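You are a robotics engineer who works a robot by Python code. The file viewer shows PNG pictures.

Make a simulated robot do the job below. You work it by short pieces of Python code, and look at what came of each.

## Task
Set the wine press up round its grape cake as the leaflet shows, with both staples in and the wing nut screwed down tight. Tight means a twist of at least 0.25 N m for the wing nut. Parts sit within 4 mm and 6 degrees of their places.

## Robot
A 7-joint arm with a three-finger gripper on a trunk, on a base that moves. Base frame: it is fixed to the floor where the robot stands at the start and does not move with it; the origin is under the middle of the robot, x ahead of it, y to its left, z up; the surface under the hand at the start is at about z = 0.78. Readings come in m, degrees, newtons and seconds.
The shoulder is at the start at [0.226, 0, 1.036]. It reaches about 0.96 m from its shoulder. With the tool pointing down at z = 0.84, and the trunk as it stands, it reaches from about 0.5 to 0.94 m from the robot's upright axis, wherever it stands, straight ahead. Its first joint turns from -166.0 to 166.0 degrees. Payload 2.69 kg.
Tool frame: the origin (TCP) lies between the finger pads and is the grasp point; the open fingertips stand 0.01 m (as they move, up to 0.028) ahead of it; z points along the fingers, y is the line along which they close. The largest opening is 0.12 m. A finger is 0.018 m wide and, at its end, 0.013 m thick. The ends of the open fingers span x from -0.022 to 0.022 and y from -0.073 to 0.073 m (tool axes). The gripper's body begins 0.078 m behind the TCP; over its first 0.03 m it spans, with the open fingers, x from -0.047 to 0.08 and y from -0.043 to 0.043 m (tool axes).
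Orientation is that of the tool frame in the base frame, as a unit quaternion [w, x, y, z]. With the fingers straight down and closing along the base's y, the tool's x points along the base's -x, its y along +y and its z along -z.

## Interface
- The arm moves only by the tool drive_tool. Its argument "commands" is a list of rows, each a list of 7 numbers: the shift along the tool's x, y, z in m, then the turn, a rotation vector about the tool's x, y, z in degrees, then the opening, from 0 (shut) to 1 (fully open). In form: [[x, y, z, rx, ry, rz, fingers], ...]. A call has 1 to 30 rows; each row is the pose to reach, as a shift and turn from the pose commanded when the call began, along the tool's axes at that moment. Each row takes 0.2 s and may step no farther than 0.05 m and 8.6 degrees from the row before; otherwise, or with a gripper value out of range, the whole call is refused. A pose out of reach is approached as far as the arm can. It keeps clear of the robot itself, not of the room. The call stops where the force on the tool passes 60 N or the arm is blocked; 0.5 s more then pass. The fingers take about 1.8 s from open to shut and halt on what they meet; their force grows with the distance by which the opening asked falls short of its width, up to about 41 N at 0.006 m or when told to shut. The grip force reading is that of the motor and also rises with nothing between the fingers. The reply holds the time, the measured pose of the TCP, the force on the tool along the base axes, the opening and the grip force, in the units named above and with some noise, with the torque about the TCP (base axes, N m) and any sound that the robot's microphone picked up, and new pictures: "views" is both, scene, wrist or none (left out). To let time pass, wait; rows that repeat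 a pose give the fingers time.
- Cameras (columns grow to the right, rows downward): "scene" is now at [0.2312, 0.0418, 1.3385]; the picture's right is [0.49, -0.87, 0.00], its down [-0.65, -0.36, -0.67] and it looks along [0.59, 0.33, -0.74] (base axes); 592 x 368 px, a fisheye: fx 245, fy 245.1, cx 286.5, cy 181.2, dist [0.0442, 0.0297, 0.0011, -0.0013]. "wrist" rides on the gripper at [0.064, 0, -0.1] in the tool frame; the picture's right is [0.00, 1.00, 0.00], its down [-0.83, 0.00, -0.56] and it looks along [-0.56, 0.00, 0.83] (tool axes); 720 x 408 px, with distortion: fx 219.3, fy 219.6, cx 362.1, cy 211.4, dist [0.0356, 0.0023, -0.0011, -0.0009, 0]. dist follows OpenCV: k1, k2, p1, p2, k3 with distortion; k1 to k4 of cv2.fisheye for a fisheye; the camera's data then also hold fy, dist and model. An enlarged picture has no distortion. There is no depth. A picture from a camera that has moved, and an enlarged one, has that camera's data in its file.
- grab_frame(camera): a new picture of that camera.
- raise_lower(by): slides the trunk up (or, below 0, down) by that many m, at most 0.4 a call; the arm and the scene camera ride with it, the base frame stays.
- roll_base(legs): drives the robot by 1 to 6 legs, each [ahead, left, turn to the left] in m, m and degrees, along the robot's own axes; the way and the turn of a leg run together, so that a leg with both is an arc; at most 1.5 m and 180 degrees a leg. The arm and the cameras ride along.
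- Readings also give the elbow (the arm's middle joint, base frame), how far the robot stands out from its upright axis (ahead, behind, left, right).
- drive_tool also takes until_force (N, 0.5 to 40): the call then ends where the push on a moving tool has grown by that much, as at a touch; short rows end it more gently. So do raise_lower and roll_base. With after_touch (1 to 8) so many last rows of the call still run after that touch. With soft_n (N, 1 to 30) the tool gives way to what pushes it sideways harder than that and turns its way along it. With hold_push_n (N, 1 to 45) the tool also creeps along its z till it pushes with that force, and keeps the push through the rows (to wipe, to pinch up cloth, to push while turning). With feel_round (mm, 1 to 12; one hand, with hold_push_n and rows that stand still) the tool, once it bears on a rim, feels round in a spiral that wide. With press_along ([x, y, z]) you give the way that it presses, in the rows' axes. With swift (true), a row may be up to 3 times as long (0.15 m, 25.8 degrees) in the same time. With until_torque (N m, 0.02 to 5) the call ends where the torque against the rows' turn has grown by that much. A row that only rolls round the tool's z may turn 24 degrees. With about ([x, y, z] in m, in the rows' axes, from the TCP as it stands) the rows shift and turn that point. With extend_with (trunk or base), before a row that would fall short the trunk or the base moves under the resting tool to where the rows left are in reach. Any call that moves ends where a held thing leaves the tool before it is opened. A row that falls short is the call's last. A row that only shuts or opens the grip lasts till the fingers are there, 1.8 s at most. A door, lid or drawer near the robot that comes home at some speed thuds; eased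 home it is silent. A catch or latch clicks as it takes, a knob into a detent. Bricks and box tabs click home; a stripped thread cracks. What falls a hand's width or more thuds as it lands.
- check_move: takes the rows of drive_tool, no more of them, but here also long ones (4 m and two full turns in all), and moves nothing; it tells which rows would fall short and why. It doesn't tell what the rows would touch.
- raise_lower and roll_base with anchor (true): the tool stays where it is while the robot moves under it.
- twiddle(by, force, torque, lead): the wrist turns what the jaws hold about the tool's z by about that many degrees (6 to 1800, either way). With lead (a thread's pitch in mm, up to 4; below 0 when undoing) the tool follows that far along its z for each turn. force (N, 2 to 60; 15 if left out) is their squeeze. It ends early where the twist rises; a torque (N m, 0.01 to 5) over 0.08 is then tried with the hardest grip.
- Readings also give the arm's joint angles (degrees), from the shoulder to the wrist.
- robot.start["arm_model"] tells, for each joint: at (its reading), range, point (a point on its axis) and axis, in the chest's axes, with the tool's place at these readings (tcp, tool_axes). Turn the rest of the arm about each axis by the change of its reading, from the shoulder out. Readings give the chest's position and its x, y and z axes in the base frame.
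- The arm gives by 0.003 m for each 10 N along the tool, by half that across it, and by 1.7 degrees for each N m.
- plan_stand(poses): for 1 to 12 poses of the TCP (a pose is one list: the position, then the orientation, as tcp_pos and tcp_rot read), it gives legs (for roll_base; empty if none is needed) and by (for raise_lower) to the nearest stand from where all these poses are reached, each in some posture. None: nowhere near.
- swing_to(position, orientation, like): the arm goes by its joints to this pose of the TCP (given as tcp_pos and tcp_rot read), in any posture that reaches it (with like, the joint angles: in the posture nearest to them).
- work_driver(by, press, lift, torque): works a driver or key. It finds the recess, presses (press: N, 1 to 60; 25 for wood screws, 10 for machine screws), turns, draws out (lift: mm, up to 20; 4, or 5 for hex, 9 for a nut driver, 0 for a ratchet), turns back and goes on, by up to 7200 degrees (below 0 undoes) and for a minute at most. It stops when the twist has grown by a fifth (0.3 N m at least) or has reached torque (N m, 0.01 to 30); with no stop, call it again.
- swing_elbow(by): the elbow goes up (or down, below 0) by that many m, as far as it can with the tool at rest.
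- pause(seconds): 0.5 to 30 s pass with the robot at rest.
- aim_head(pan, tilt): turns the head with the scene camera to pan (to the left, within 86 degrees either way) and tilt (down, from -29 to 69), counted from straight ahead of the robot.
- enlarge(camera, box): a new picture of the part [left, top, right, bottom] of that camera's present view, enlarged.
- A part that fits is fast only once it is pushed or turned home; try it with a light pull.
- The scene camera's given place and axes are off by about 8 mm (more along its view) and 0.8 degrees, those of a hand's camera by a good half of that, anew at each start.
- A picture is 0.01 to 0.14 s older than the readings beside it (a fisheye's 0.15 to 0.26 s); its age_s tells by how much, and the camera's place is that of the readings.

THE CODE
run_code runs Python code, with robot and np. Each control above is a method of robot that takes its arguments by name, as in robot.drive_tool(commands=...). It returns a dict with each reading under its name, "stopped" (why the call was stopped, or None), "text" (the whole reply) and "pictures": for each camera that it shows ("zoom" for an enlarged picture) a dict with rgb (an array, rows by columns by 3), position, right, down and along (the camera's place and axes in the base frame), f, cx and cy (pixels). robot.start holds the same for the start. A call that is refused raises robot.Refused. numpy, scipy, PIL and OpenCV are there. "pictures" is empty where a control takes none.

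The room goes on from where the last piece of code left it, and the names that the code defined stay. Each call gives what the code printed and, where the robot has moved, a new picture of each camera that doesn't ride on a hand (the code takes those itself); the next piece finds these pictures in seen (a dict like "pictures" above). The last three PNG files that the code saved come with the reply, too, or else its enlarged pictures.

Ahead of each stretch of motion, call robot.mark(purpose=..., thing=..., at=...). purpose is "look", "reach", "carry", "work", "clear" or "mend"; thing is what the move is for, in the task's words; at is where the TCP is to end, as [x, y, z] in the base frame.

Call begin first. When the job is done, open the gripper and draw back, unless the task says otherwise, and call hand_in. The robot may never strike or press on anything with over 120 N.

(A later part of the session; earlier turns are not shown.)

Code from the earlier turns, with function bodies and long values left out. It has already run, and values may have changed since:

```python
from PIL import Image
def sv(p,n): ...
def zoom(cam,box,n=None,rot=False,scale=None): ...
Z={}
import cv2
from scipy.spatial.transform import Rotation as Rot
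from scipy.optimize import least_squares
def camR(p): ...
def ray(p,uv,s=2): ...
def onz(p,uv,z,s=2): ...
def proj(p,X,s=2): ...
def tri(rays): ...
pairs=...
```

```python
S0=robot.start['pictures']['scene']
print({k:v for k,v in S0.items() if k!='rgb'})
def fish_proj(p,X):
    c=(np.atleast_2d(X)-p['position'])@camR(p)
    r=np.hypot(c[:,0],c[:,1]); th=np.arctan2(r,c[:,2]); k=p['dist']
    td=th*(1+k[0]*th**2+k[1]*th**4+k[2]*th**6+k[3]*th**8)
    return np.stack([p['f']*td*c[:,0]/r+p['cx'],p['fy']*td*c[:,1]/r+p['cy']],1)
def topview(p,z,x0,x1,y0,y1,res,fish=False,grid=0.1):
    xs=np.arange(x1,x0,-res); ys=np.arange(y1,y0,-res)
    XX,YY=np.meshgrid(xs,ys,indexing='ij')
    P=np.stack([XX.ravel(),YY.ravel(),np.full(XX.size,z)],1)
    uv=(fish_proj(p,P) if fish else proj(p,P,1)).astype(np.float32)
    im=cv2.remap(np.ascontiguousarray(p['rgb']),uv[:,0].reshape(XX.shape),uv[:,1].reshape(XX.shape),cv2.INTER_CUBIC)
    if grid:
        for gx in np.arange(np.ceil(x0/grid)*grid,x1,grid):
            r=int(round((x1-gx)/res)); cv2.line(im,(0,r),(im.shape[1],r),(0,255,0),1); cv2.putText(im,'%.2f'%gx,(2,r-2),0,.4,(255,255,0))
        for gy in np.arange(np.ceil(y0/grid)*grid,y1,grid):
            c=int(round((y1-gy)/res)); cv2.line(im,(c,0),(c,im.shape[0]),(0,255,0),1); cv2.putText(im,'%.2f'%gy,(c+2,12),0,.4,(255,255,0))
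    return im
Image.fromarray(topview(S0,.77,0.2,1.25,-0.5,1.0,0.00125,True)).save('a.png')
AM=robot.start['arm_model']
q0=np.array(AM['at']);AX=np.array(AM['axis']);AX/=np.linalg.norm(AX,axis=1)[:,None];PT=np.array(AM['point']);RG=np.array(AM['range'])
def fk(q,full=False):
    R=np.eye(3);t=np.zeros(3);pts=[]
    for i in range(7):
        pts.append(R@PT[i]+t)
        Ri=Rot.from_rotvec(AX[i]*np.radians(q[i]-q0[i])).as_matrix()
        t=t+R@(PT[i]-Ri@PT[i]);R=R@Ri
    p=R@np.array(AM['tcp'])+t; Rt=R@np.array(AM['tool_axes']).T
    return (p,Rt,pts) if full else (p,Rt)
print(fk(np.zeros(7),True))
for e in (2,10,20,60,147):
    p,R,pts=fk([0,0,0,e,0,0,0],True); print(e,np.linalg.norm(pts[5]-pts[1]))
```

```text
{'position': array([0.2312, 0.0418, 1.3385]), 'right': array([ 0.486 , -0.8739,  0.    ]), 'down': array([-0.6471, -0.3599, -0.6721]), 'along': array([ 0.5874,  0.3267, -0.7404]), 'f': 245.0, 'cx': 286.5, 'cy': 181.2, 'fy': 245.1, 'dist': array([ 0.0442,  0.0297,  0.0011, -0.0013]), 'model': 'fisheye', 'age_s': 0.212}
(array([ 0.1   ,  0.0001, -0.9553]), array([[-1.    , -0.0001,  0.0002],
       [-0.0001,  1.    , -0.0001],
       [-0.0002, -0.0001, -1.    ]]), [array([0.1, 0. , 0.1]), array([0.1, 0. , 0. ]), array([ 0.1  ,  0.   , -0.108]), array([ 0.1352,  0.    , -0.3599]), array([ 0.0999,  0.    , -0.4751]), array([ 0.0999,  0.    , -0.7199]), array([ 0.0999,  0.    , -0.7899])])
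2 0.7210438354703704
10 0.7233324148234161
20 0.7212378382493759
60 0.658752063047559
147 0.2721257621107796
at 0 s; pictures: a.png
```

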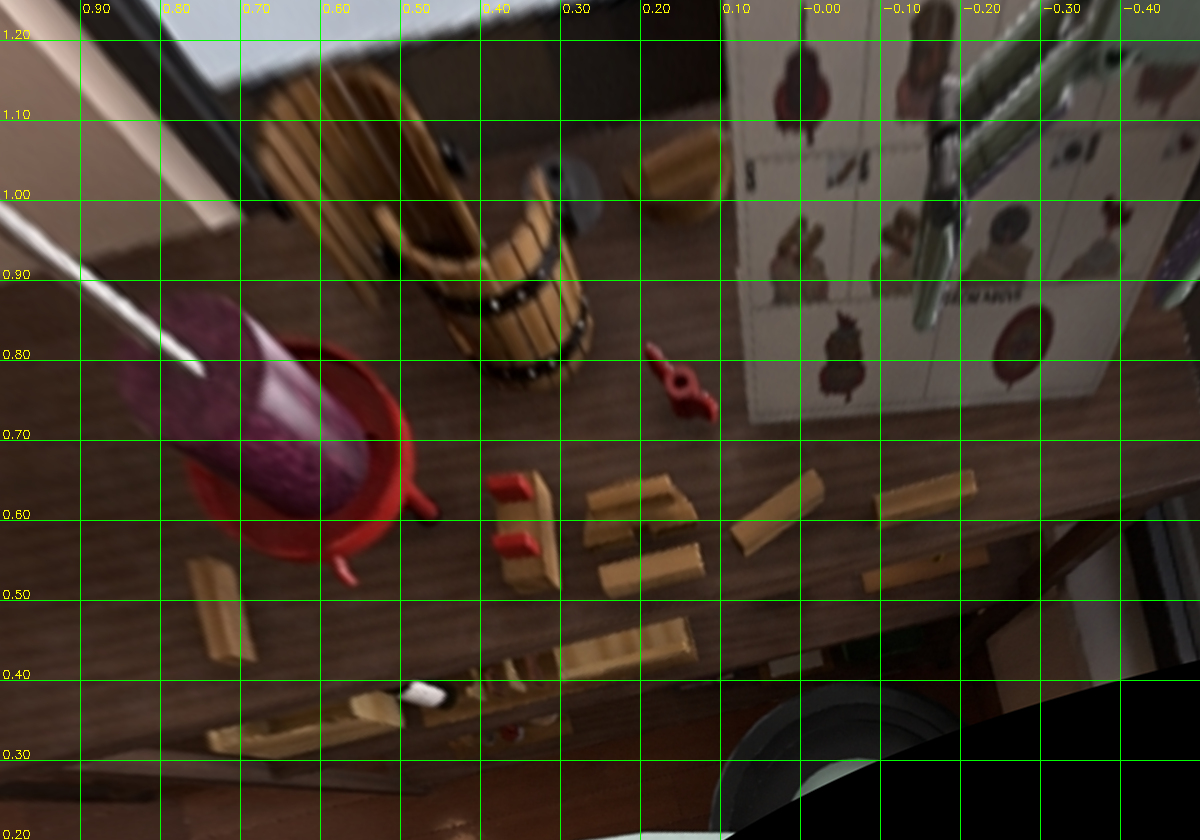

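```python
def vert(p,bot,top,z0,s=2):
    B=onz(p,bot,z0,s); X,e=tri([(B,np.array([0,0,1.])),ray(p,top,s)]); return B,X,e
zt=.768
print(vert(Z['bask'],(166,655),(127,302),zt))
print(vert(Z['bask'],(602,1051),(610,692),zt))
zr=zt+.11
for uv in [(102,293),(127,302),(608,368),(638,373),(437,210),(354,469),(384,471),(908,555),(941,560),(570,673)]: print(uv,onz(Z['bask'],uv,zr))
Z['w_press']=zoom('wrist',[640,120,720,250],'a.png',False,2)
Z['w_bask']=zoom('wrist',[540,230,690,330],'b.png',False,2)
Z['w_blk']=zoom('wrist',[300,115,480,190],'c.png',False,2)
```

```text
(array([0.8628, 0.525 , 0.768 ]), array([0.8628, 0.5251, 0.8949]), [0.00010348442596513785, 0.00010348442596534142])
(array([0.7659, 0.3109, 0.768 ]), array([0.7657, 0.3112, 0.8935]), [0.0003787092073072419, 0.0003787092073071828])
(102, 293) [0.8874 0.5534 0.878 ]
(127, 302) [0.8867 0.5436 0.878 ]
(608, 368) [0.9251 0.396  0.878 ]
(638, 373) [0.9269 0.3868 0.878 ]
(437, 210) [0.9827 0.4887 0.878 ]
(354, 469) [0.8415 0.4343 0.878 ]
(384, 471) [0.8448 0.4262 0.878 ]
(908, 555) [0.8795 0.2779 0.878 ]
(941, 560) [0.8817 0.269  0.878 ]
(570, 673) [0.7863 0.3341 0.878 ]
3.36 times; it has an f, cx and cy of its own (411, 720, 3)
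4.23 times; it has an f, cx and cy of its own (411, 720, 3)
4.03 times; it has an f, cx and cy of its own (411, 720, 3)
at 0 s; pictures: a.png, b.png, c.png
```

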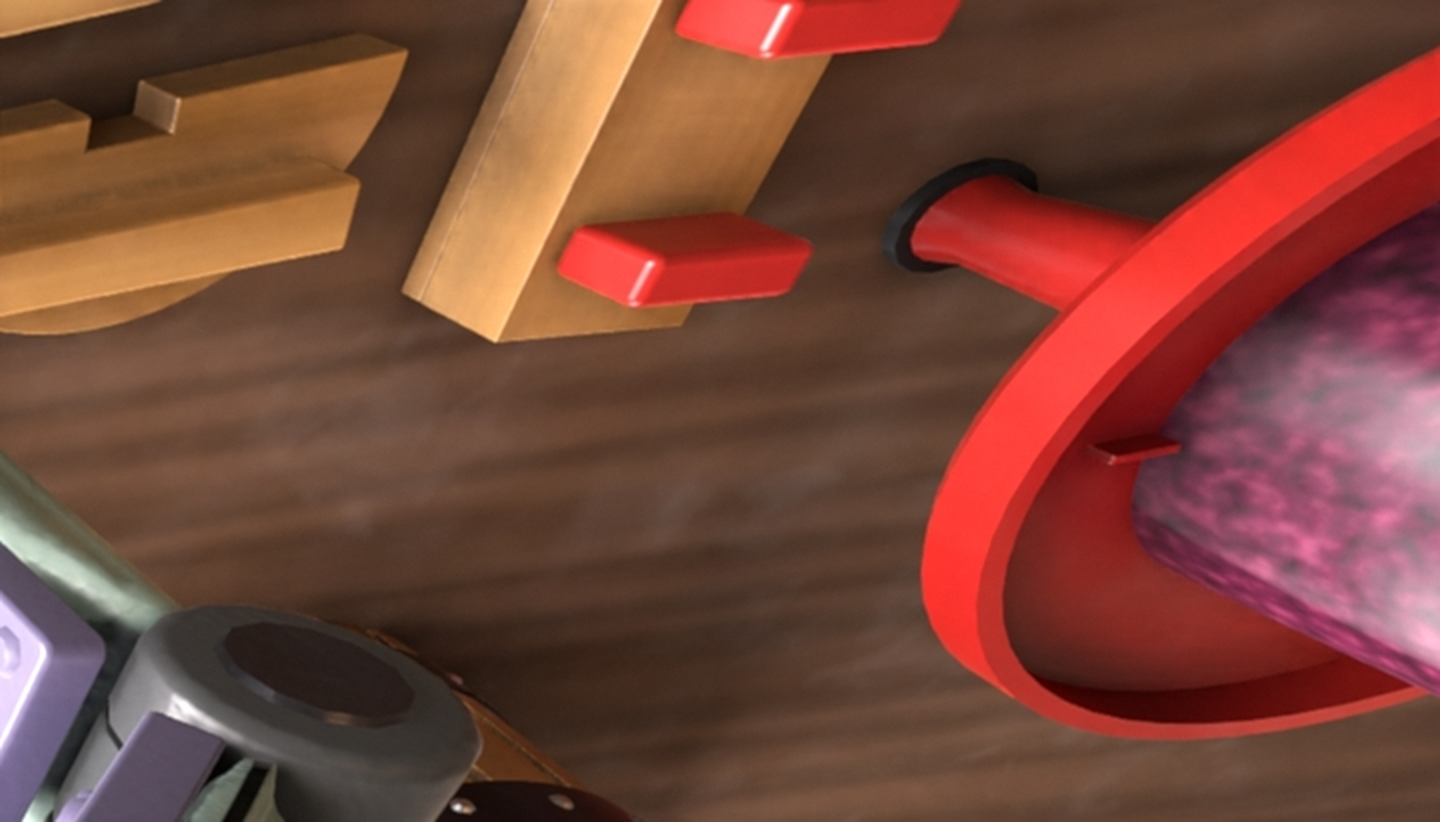

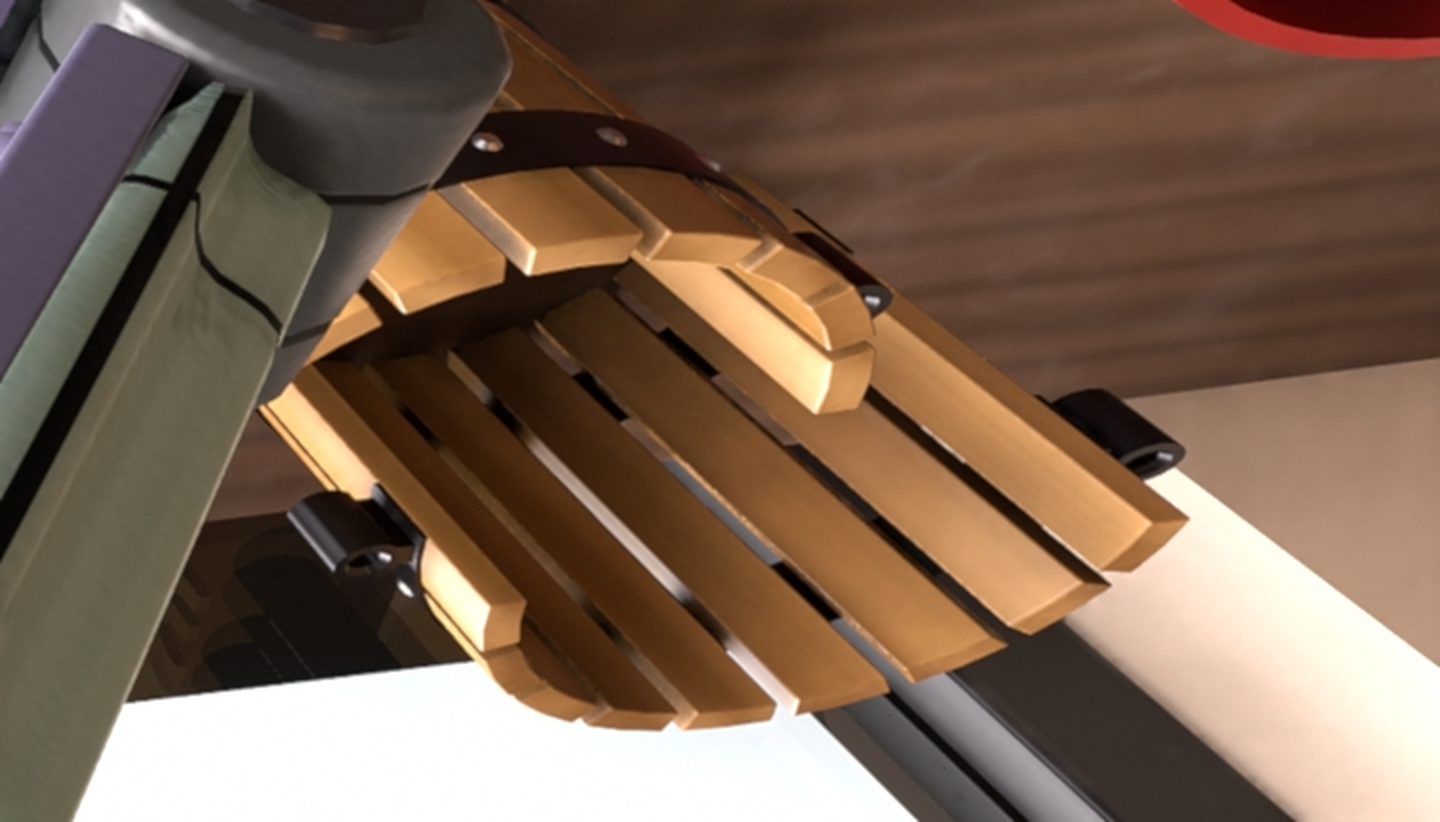

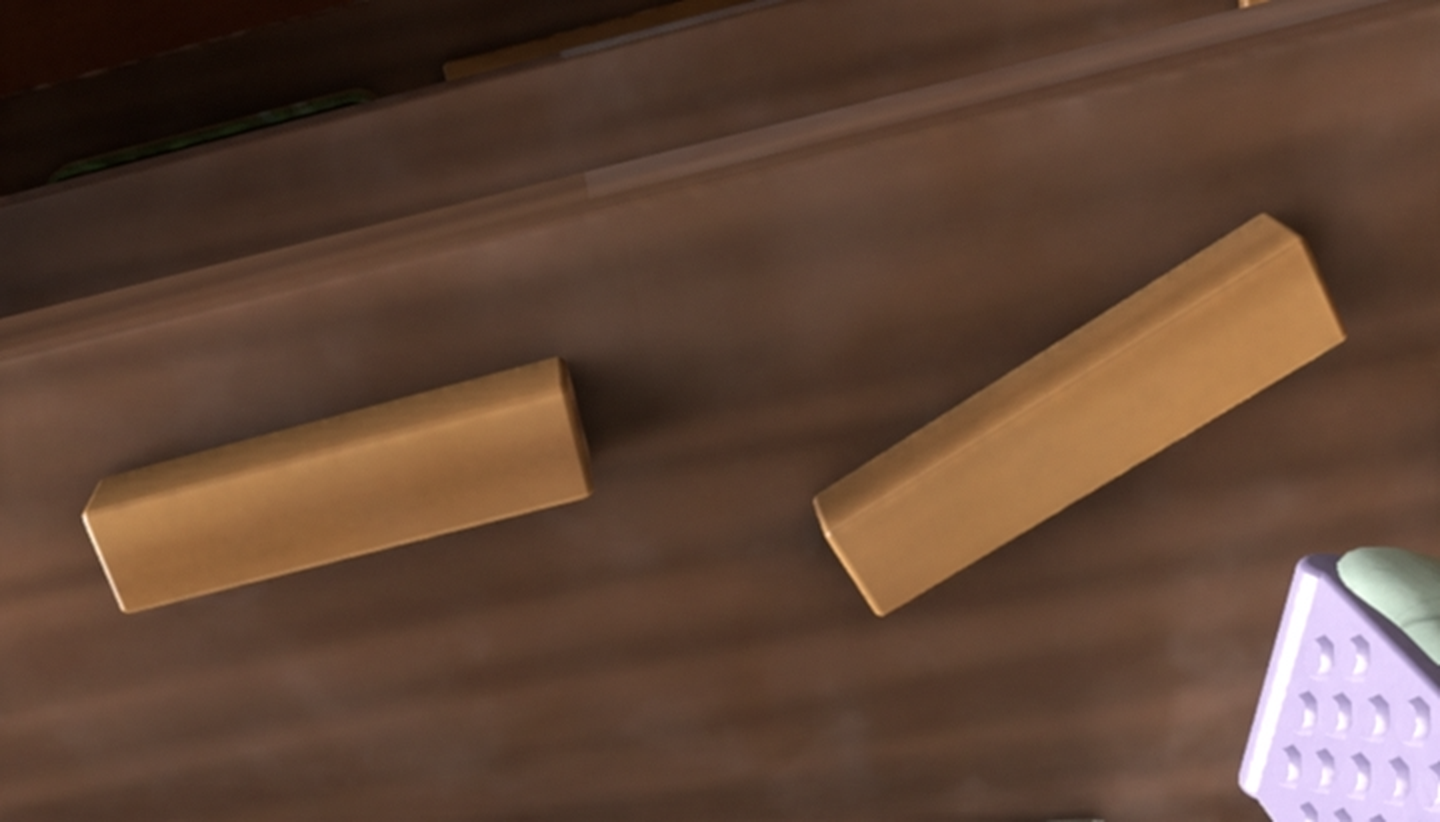

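```python
Z['L_above']=zoom('wrist',[278,215,318,249])
Z['L_all']=zoom('wrist',[225,195,470,345],'b.png',False,2)
Z['L_34']=zoom('wrist',[245,292,335,340],'c.png',True,2)
Z['L_56']=zoom('wrist',[350,245,440,280]);Z['L_fin']=zoom('wrist',[370,208,410,246]);Z['L_78']=zoom('wrist',[250,248,345,285]);Z['L_12']=zoom('wrist',[352,290,445,338])
W0=robot.grab_frame(camera='wrist')['pictures']['wrist']
im=np.array(Image.fromarray(Z['L_above']['rgb']).rotate(180).resize((1440,822),Image.LANCZOS))
# fit homography with symmetric block layout: unknown a (inner), b (outer) ; half length 1
pts=np.array([(551,282),(896,260),(889,336),(544,357),(537,452),(878,431),(871,505),(530,527),(598,235),(680,230),(779,225),(859,220),(570,563),(648,559),(745,553),(824,548)],float)
def mod(a,b): return np.array([(-1,-b),(1,-b),(1,-a),(-1,-a),(-1,a),(1,a),(1,b),(-1,b),(-b,-1),(-a,-1),(a,-1),(b,-1),(-b,1),(-a,1),(a,1),(b,1)],float)
def res(x):
    m=mod(*x);H,_=cv2.findHomography(m,pts);return (cv2.perspectiveTransform(m[None],H)[0]-pts).ravel()
s=least_squares(res,[.28,.75],diff_step=1e-3);print(s.x,np.abs(s.fun).max())
H,_=cv2.findHomography(mod(*s.x)*200+500,pts)
out=cv2.warpPerspective(im,H,(1000,1050),flags=cv2.WARP_INVERSE_MAP|cv2.INTER_CUBIC)
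Image.fromarray(np.clip(out*1.6,0,255).astype(np.uint8)).save('a.png')
```

```text
12.15 times; it has an f, cx and cy of its own (411, 720, 3)
2.78 times; it has an f, cx and cy of its own (411, 720, 3)
8.13 times; it has an f, cx and cy of its own (411, 720, 3)
8.03 times; it has an f, cx and cy of its own (411, 720, 3)
10.85 times; it has an f, cx and cy of its own (411, 720, 3)
7.68 times; it has an f, cx and cy of its own (411, 720, 3)
7.80 times; it has an f, cx and cy of its own (411, 720, 3)
[0.2874 0.7483] 1.5437325522541983
at 0 s; pictures: b.png, c.png, a.png
```

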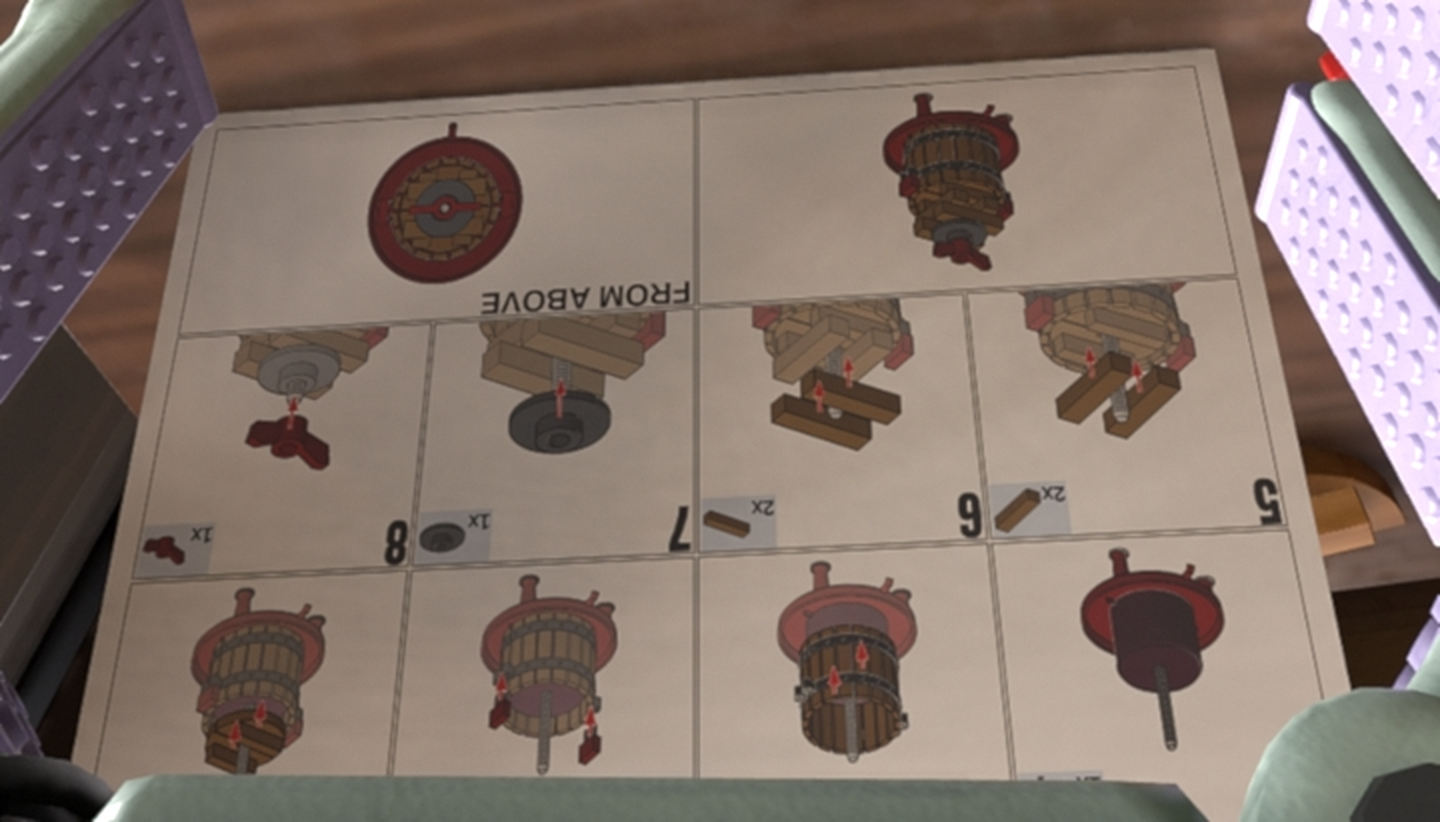

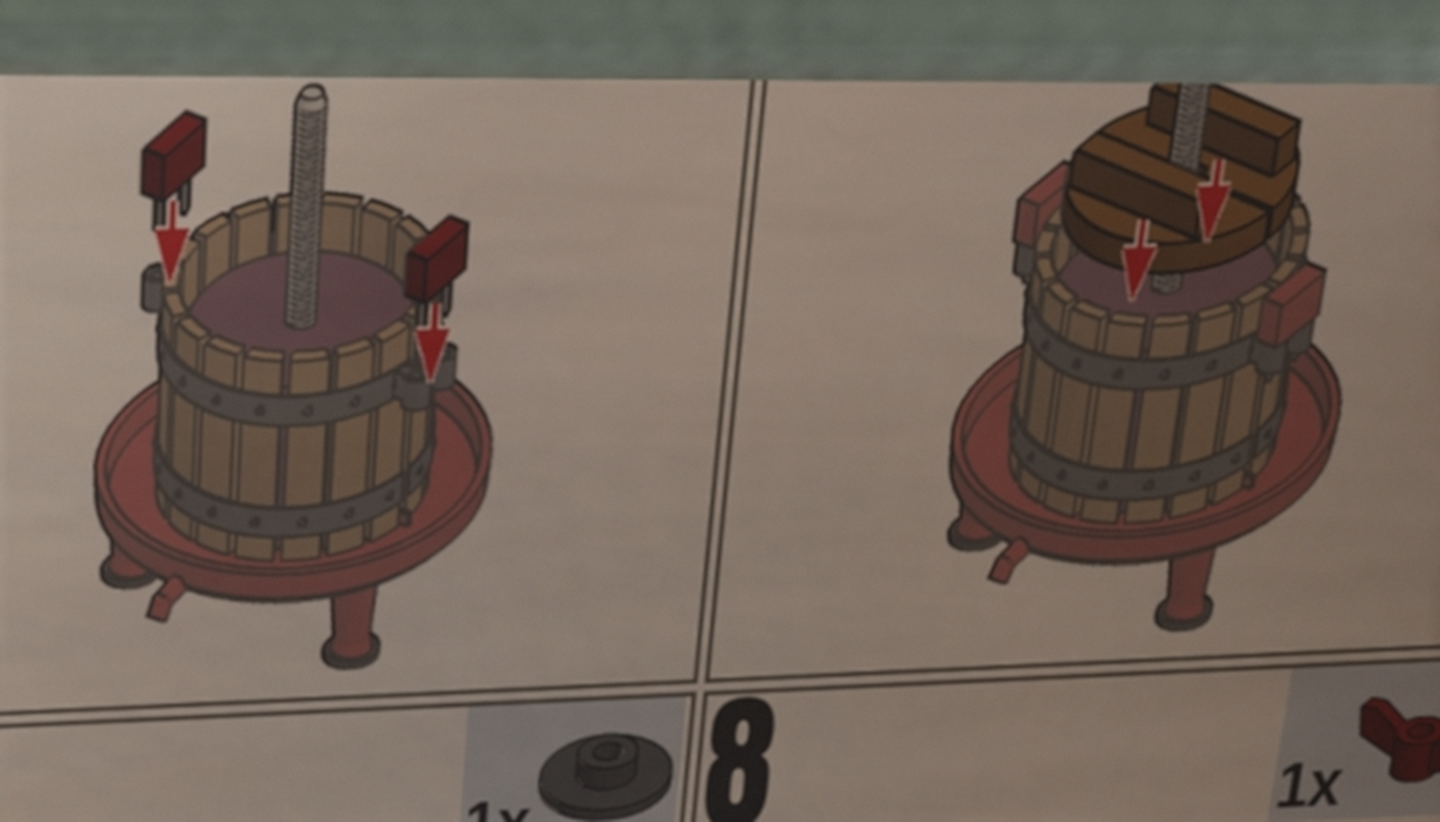

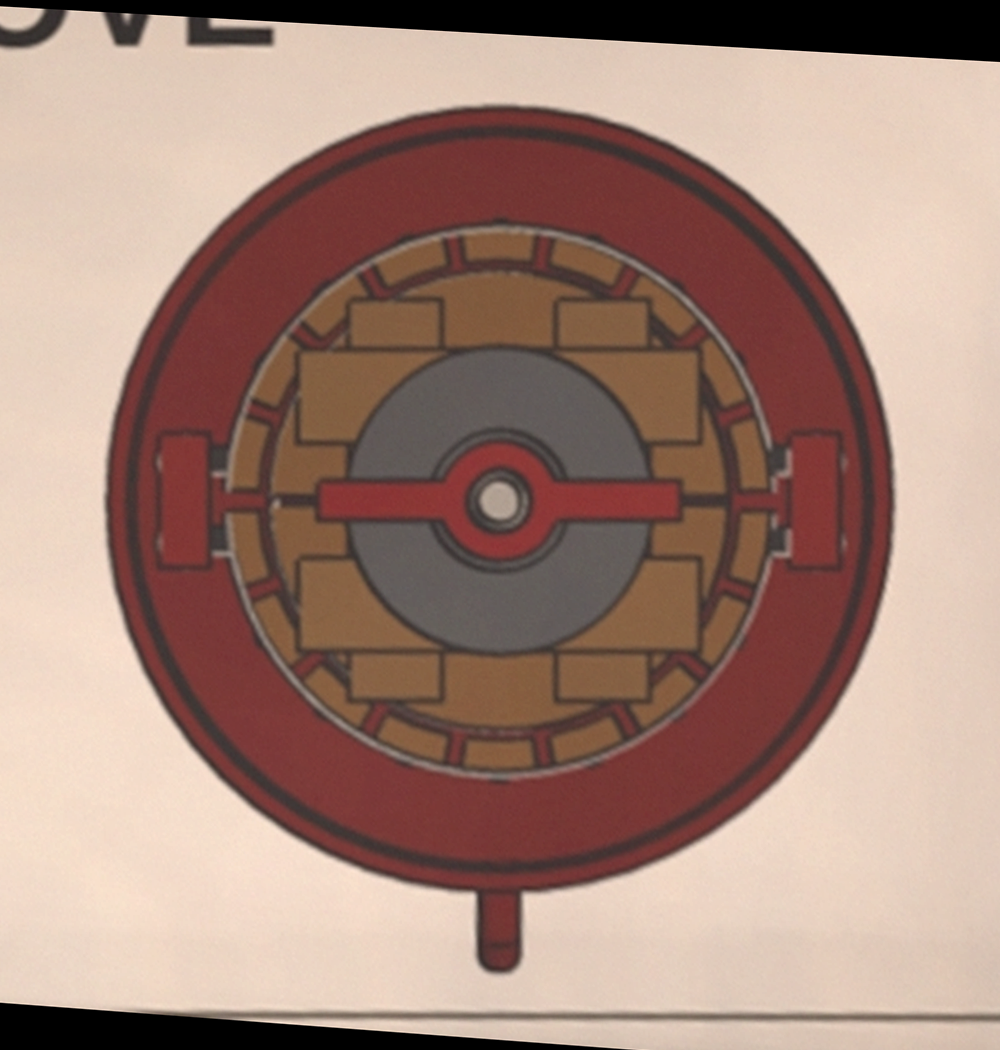

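```python
LOG=[]
def show(r):
    global ST
    ST=r; LOG.append({k:v for k,v in r.items() if k!='pictures'}); print(r['text']); return r
robot.mark(purpose='reach',thing='basket half',at=[0.65,0.215,1.097])
r=show(robot.roll_base(legs=[[0.136,0.187,13.5]]))
W1=robot.grab_frame(camera='wrist')['pictures']['wrist'];sv(W1,'a.png')
```

```text
time: 2.2
tcp_pos: [0.6522, 0.214, 1.0977]
tcp_rot: [0.0, -0.117, 0.993, 0.001]
force: [0.5, 0.0, 0.6]
ft_torque: [0.03, -0.01, -0.01]
grip_width: 0.1202
gripper_force: 0.0
joint angles: [83.5, 107.1, -49.4, 117.5, -52.9, 114.6, -131.1]
elbow: [0.4777, -0.0565, 1.1651]
trunk travel left (down, up): [-0.613, 0.0]
robot x, y, heading: [0.1168, 0.2009, 13.5]
stands out: [0.573, 0.306, 0.306, 0.405]
chest position: [0.2403, 0.2284, 1.0369]
chest axes: [[0.9723, 0.2336, 0.0], [-0.2336, 0.9723, 0.0005], [0.0001, -0.0005, 1.0]]
head pan, tilt: [29.1, 47.8]
at 2 s; pictures: scene, a.png
```

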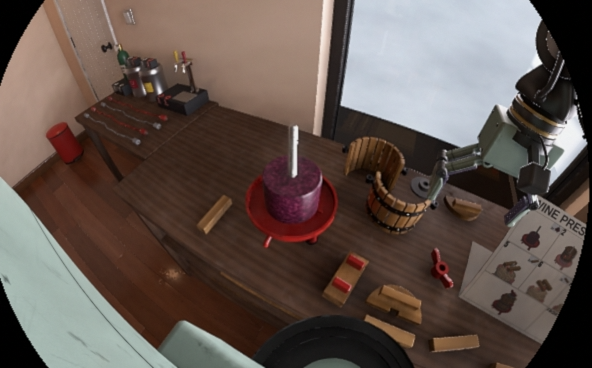

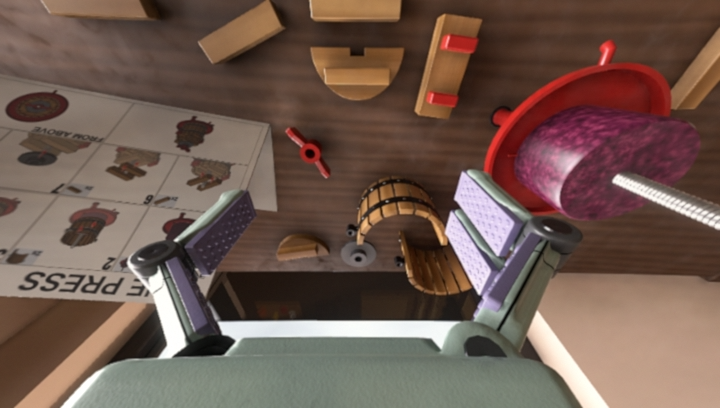

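```python
def zoom(cam,box,n=None,rot=False,scale=2):
    r=robot.enlarge(camera=cam,box=[int(round(b)) for b in box]); z=r['pictures']['zoom']; z['cam']=cam; z['st']=len(LOG)
    if n:
        im=Image.fromarray(z['rgb'])
        if rot: im=im.rotate(180)
        if scale: im=im.resize((int(im.width*scale),int(im.height*scale)),Image.LANCZOS)
        im.save(n)
    return z
for k in Z:
    Z[k]['cam']='wrist' if k[:2] in('w_','L_') else 'scene'; Z[k]['st']=0
for k in ('w_stap','w_press','w_bask','L_all'): print(Z[k]['position'],Z[k]['right'],Z[k]['along'])
Z['w1_stap']=zoom('wrist',[300,5,490,125],'a.png')
Z['w1_bask']=zoom('wrist',[335,172,480,298],'b.png')
Z['w1_press']=zoom('wrist',[480,35,720,230],'c.png')
for k in ('w1_stap','w1_press','w1_bask'): print(Z[k]['position'],Z[k]['right'],Z[k]['along'])
print(ST['tcp_pos'],ST['tcp_rot'],ST['joint angles'])
def fkw(st):
    p,R=fk(st['joint angles']); C=np.array(st['chest axes']).T
    return C@p+st['chest position'],C@R
print(fkw(ST),fkw(robot.start))
```

```text
[ 0.4575 -0.1114  1.1959] [-0.004   1.      0.0007] [ 0.5555  0.0028 -0.8316]
[ 0.4575 -0.1114  1.1959] [-0.004   1.      0.0007] [ 0.5555  0.0028 -0.8316]
[ 0.4575 -0.1114  1.1959] [-0.004   1.      0.0007] [ 0.5555  0.0028 -0.8316]
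[ 0.4575 -0.1114  1.1959] [-0.004   1.      0.0007] [ 0.5555  0.0028 -0.8316]
[0.5883 0.1965 1.1983] [-0.2359  0.9718  0.0018] [ 0.5406  0.1327 -0.8307]
[0.5883 0.1965 1.1983] [-0.2359  0.9718  0.0018] [ 0.5406  0.1327 -0.8307]
[0.5883 0.1965 1.1983] [-0.2359  0.9718  0.0018] [ 0.5406  0.1327 -0.8307]
[0.6522, 0.214, 1.0977] [0.0, -0.117, 0.993, 0.001] [83.5, 107.1, -49.4, 117.5, -52.9, 114.6, -131.1]
(array([0.6513, 0.2126, 1.0983]), array([[-0.973 , -0.2308, -0.0009],
       [-0.2308,  0.973 ,  0.0003],
       [ 0.0008,  0.0005, -1.    ]])) (array([ 0.521 , -0.1113,  1.0988]), array([[-1.    ,  0.0029, -0.0008],
       [ 0.0029,  1.    , -0.    ],
       [ 0.0008, -0.    , -1.    ]]))
at 2 s; pictures: a.png, b.png, c.png
```

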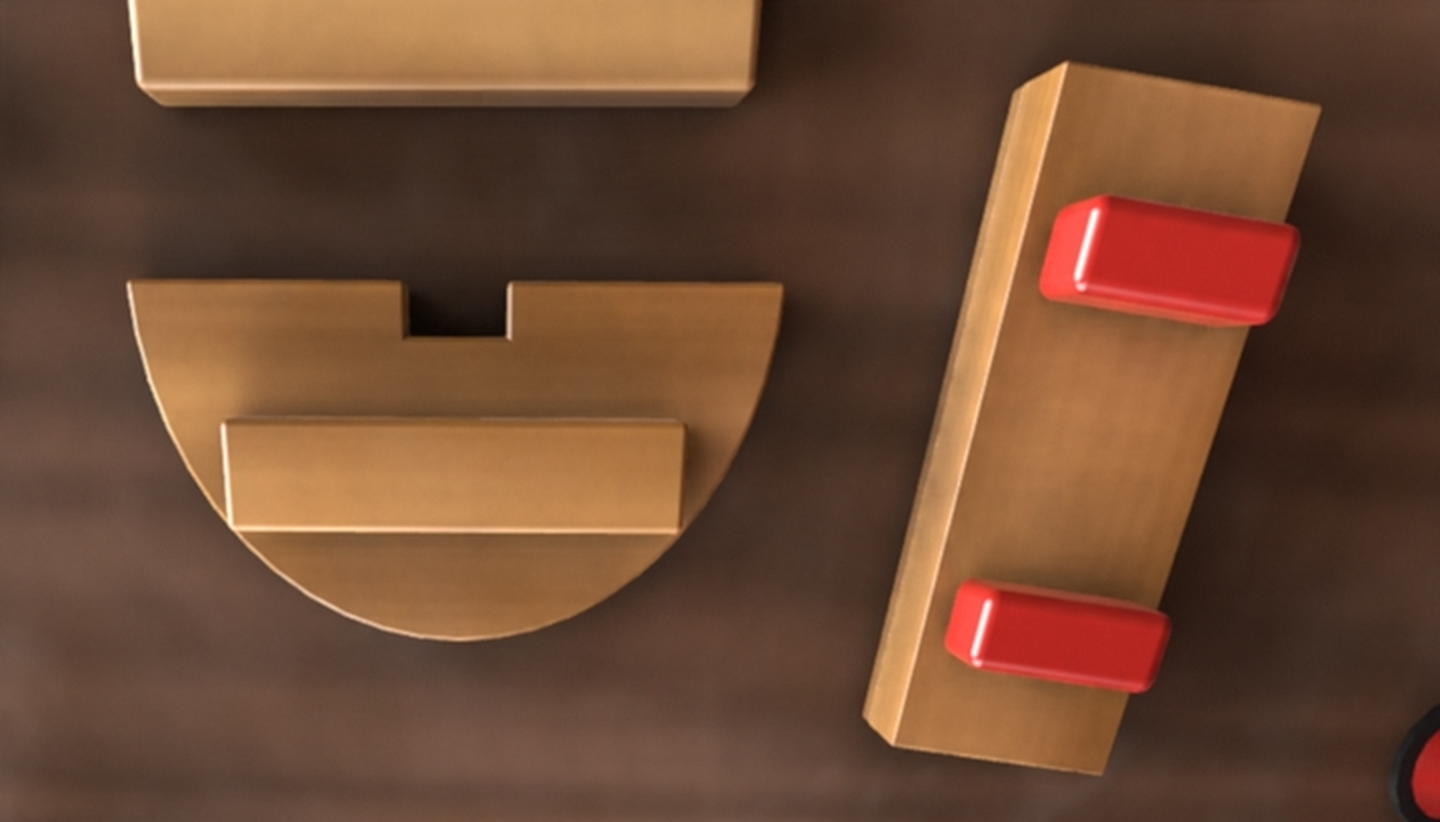

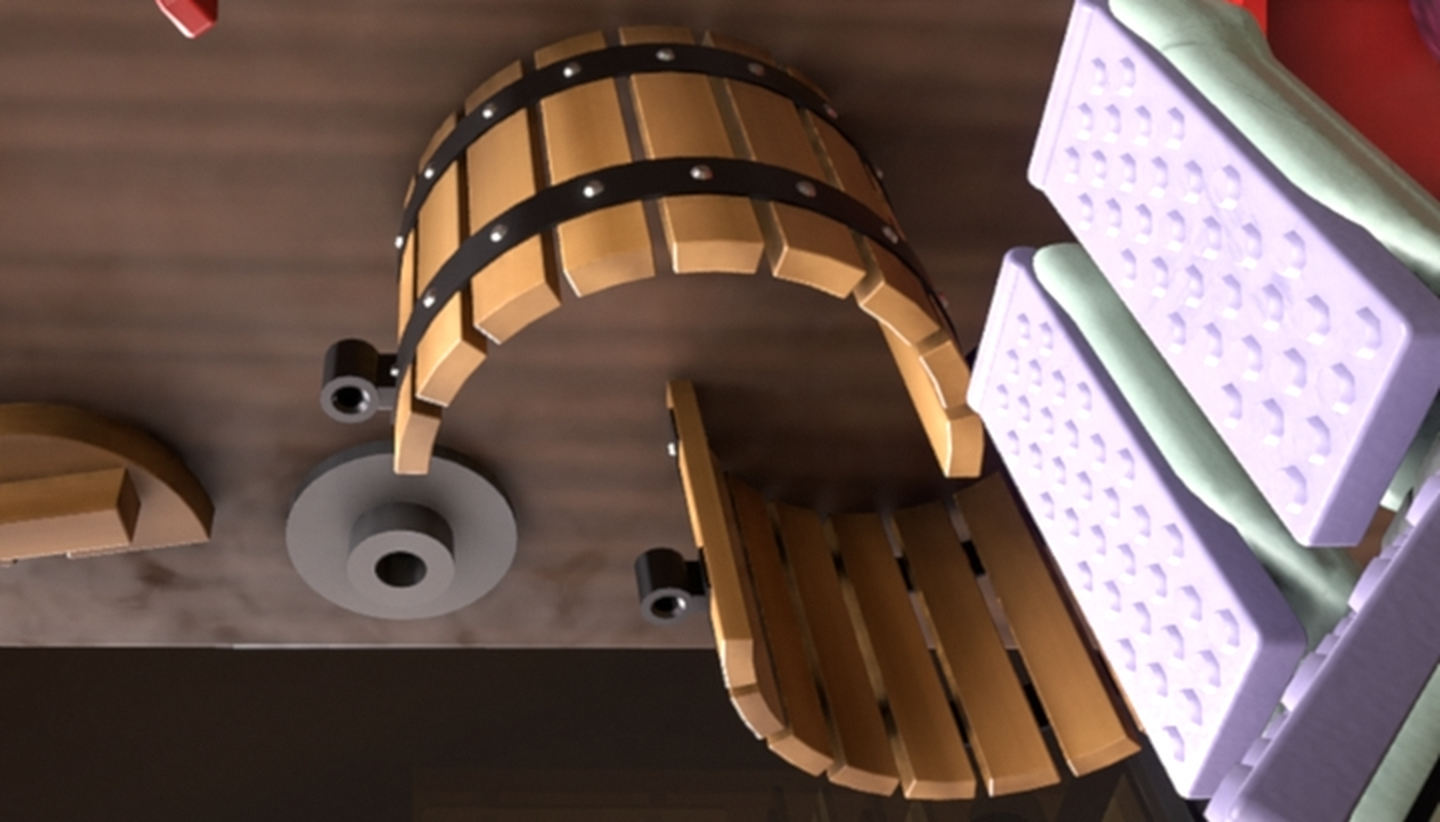

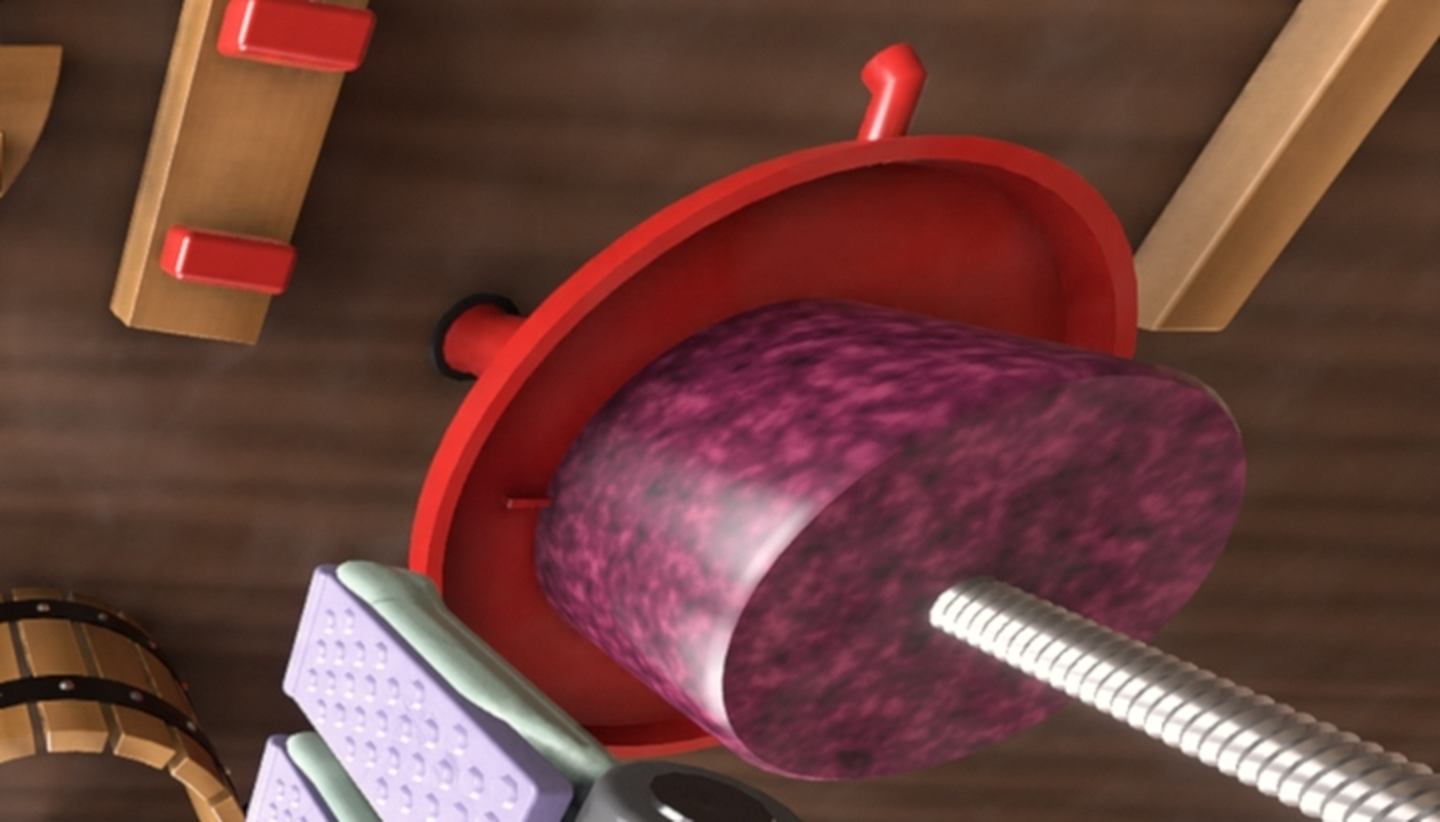

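```python
Z['s1_press']=zoom('scene',[235,120,350,252],'a.png')
Z['s1_bask']=zoom('scene',[338,132,442,236],'b.png')
Z['s1_stap']=zoom('scene',[320,245,428,350],'c.png')
print(Z['s1_press']['position'],Z['s1_press']['right'],Z['s1_press']['along'])
```

```text
[0.3332 0.2936 1.3386] [ 0.6767 -0.7362 -0.0005] [ 0.4948  0.4552 -0.7402]
at 2 s; pictures: a.png, b.png, c.png
```

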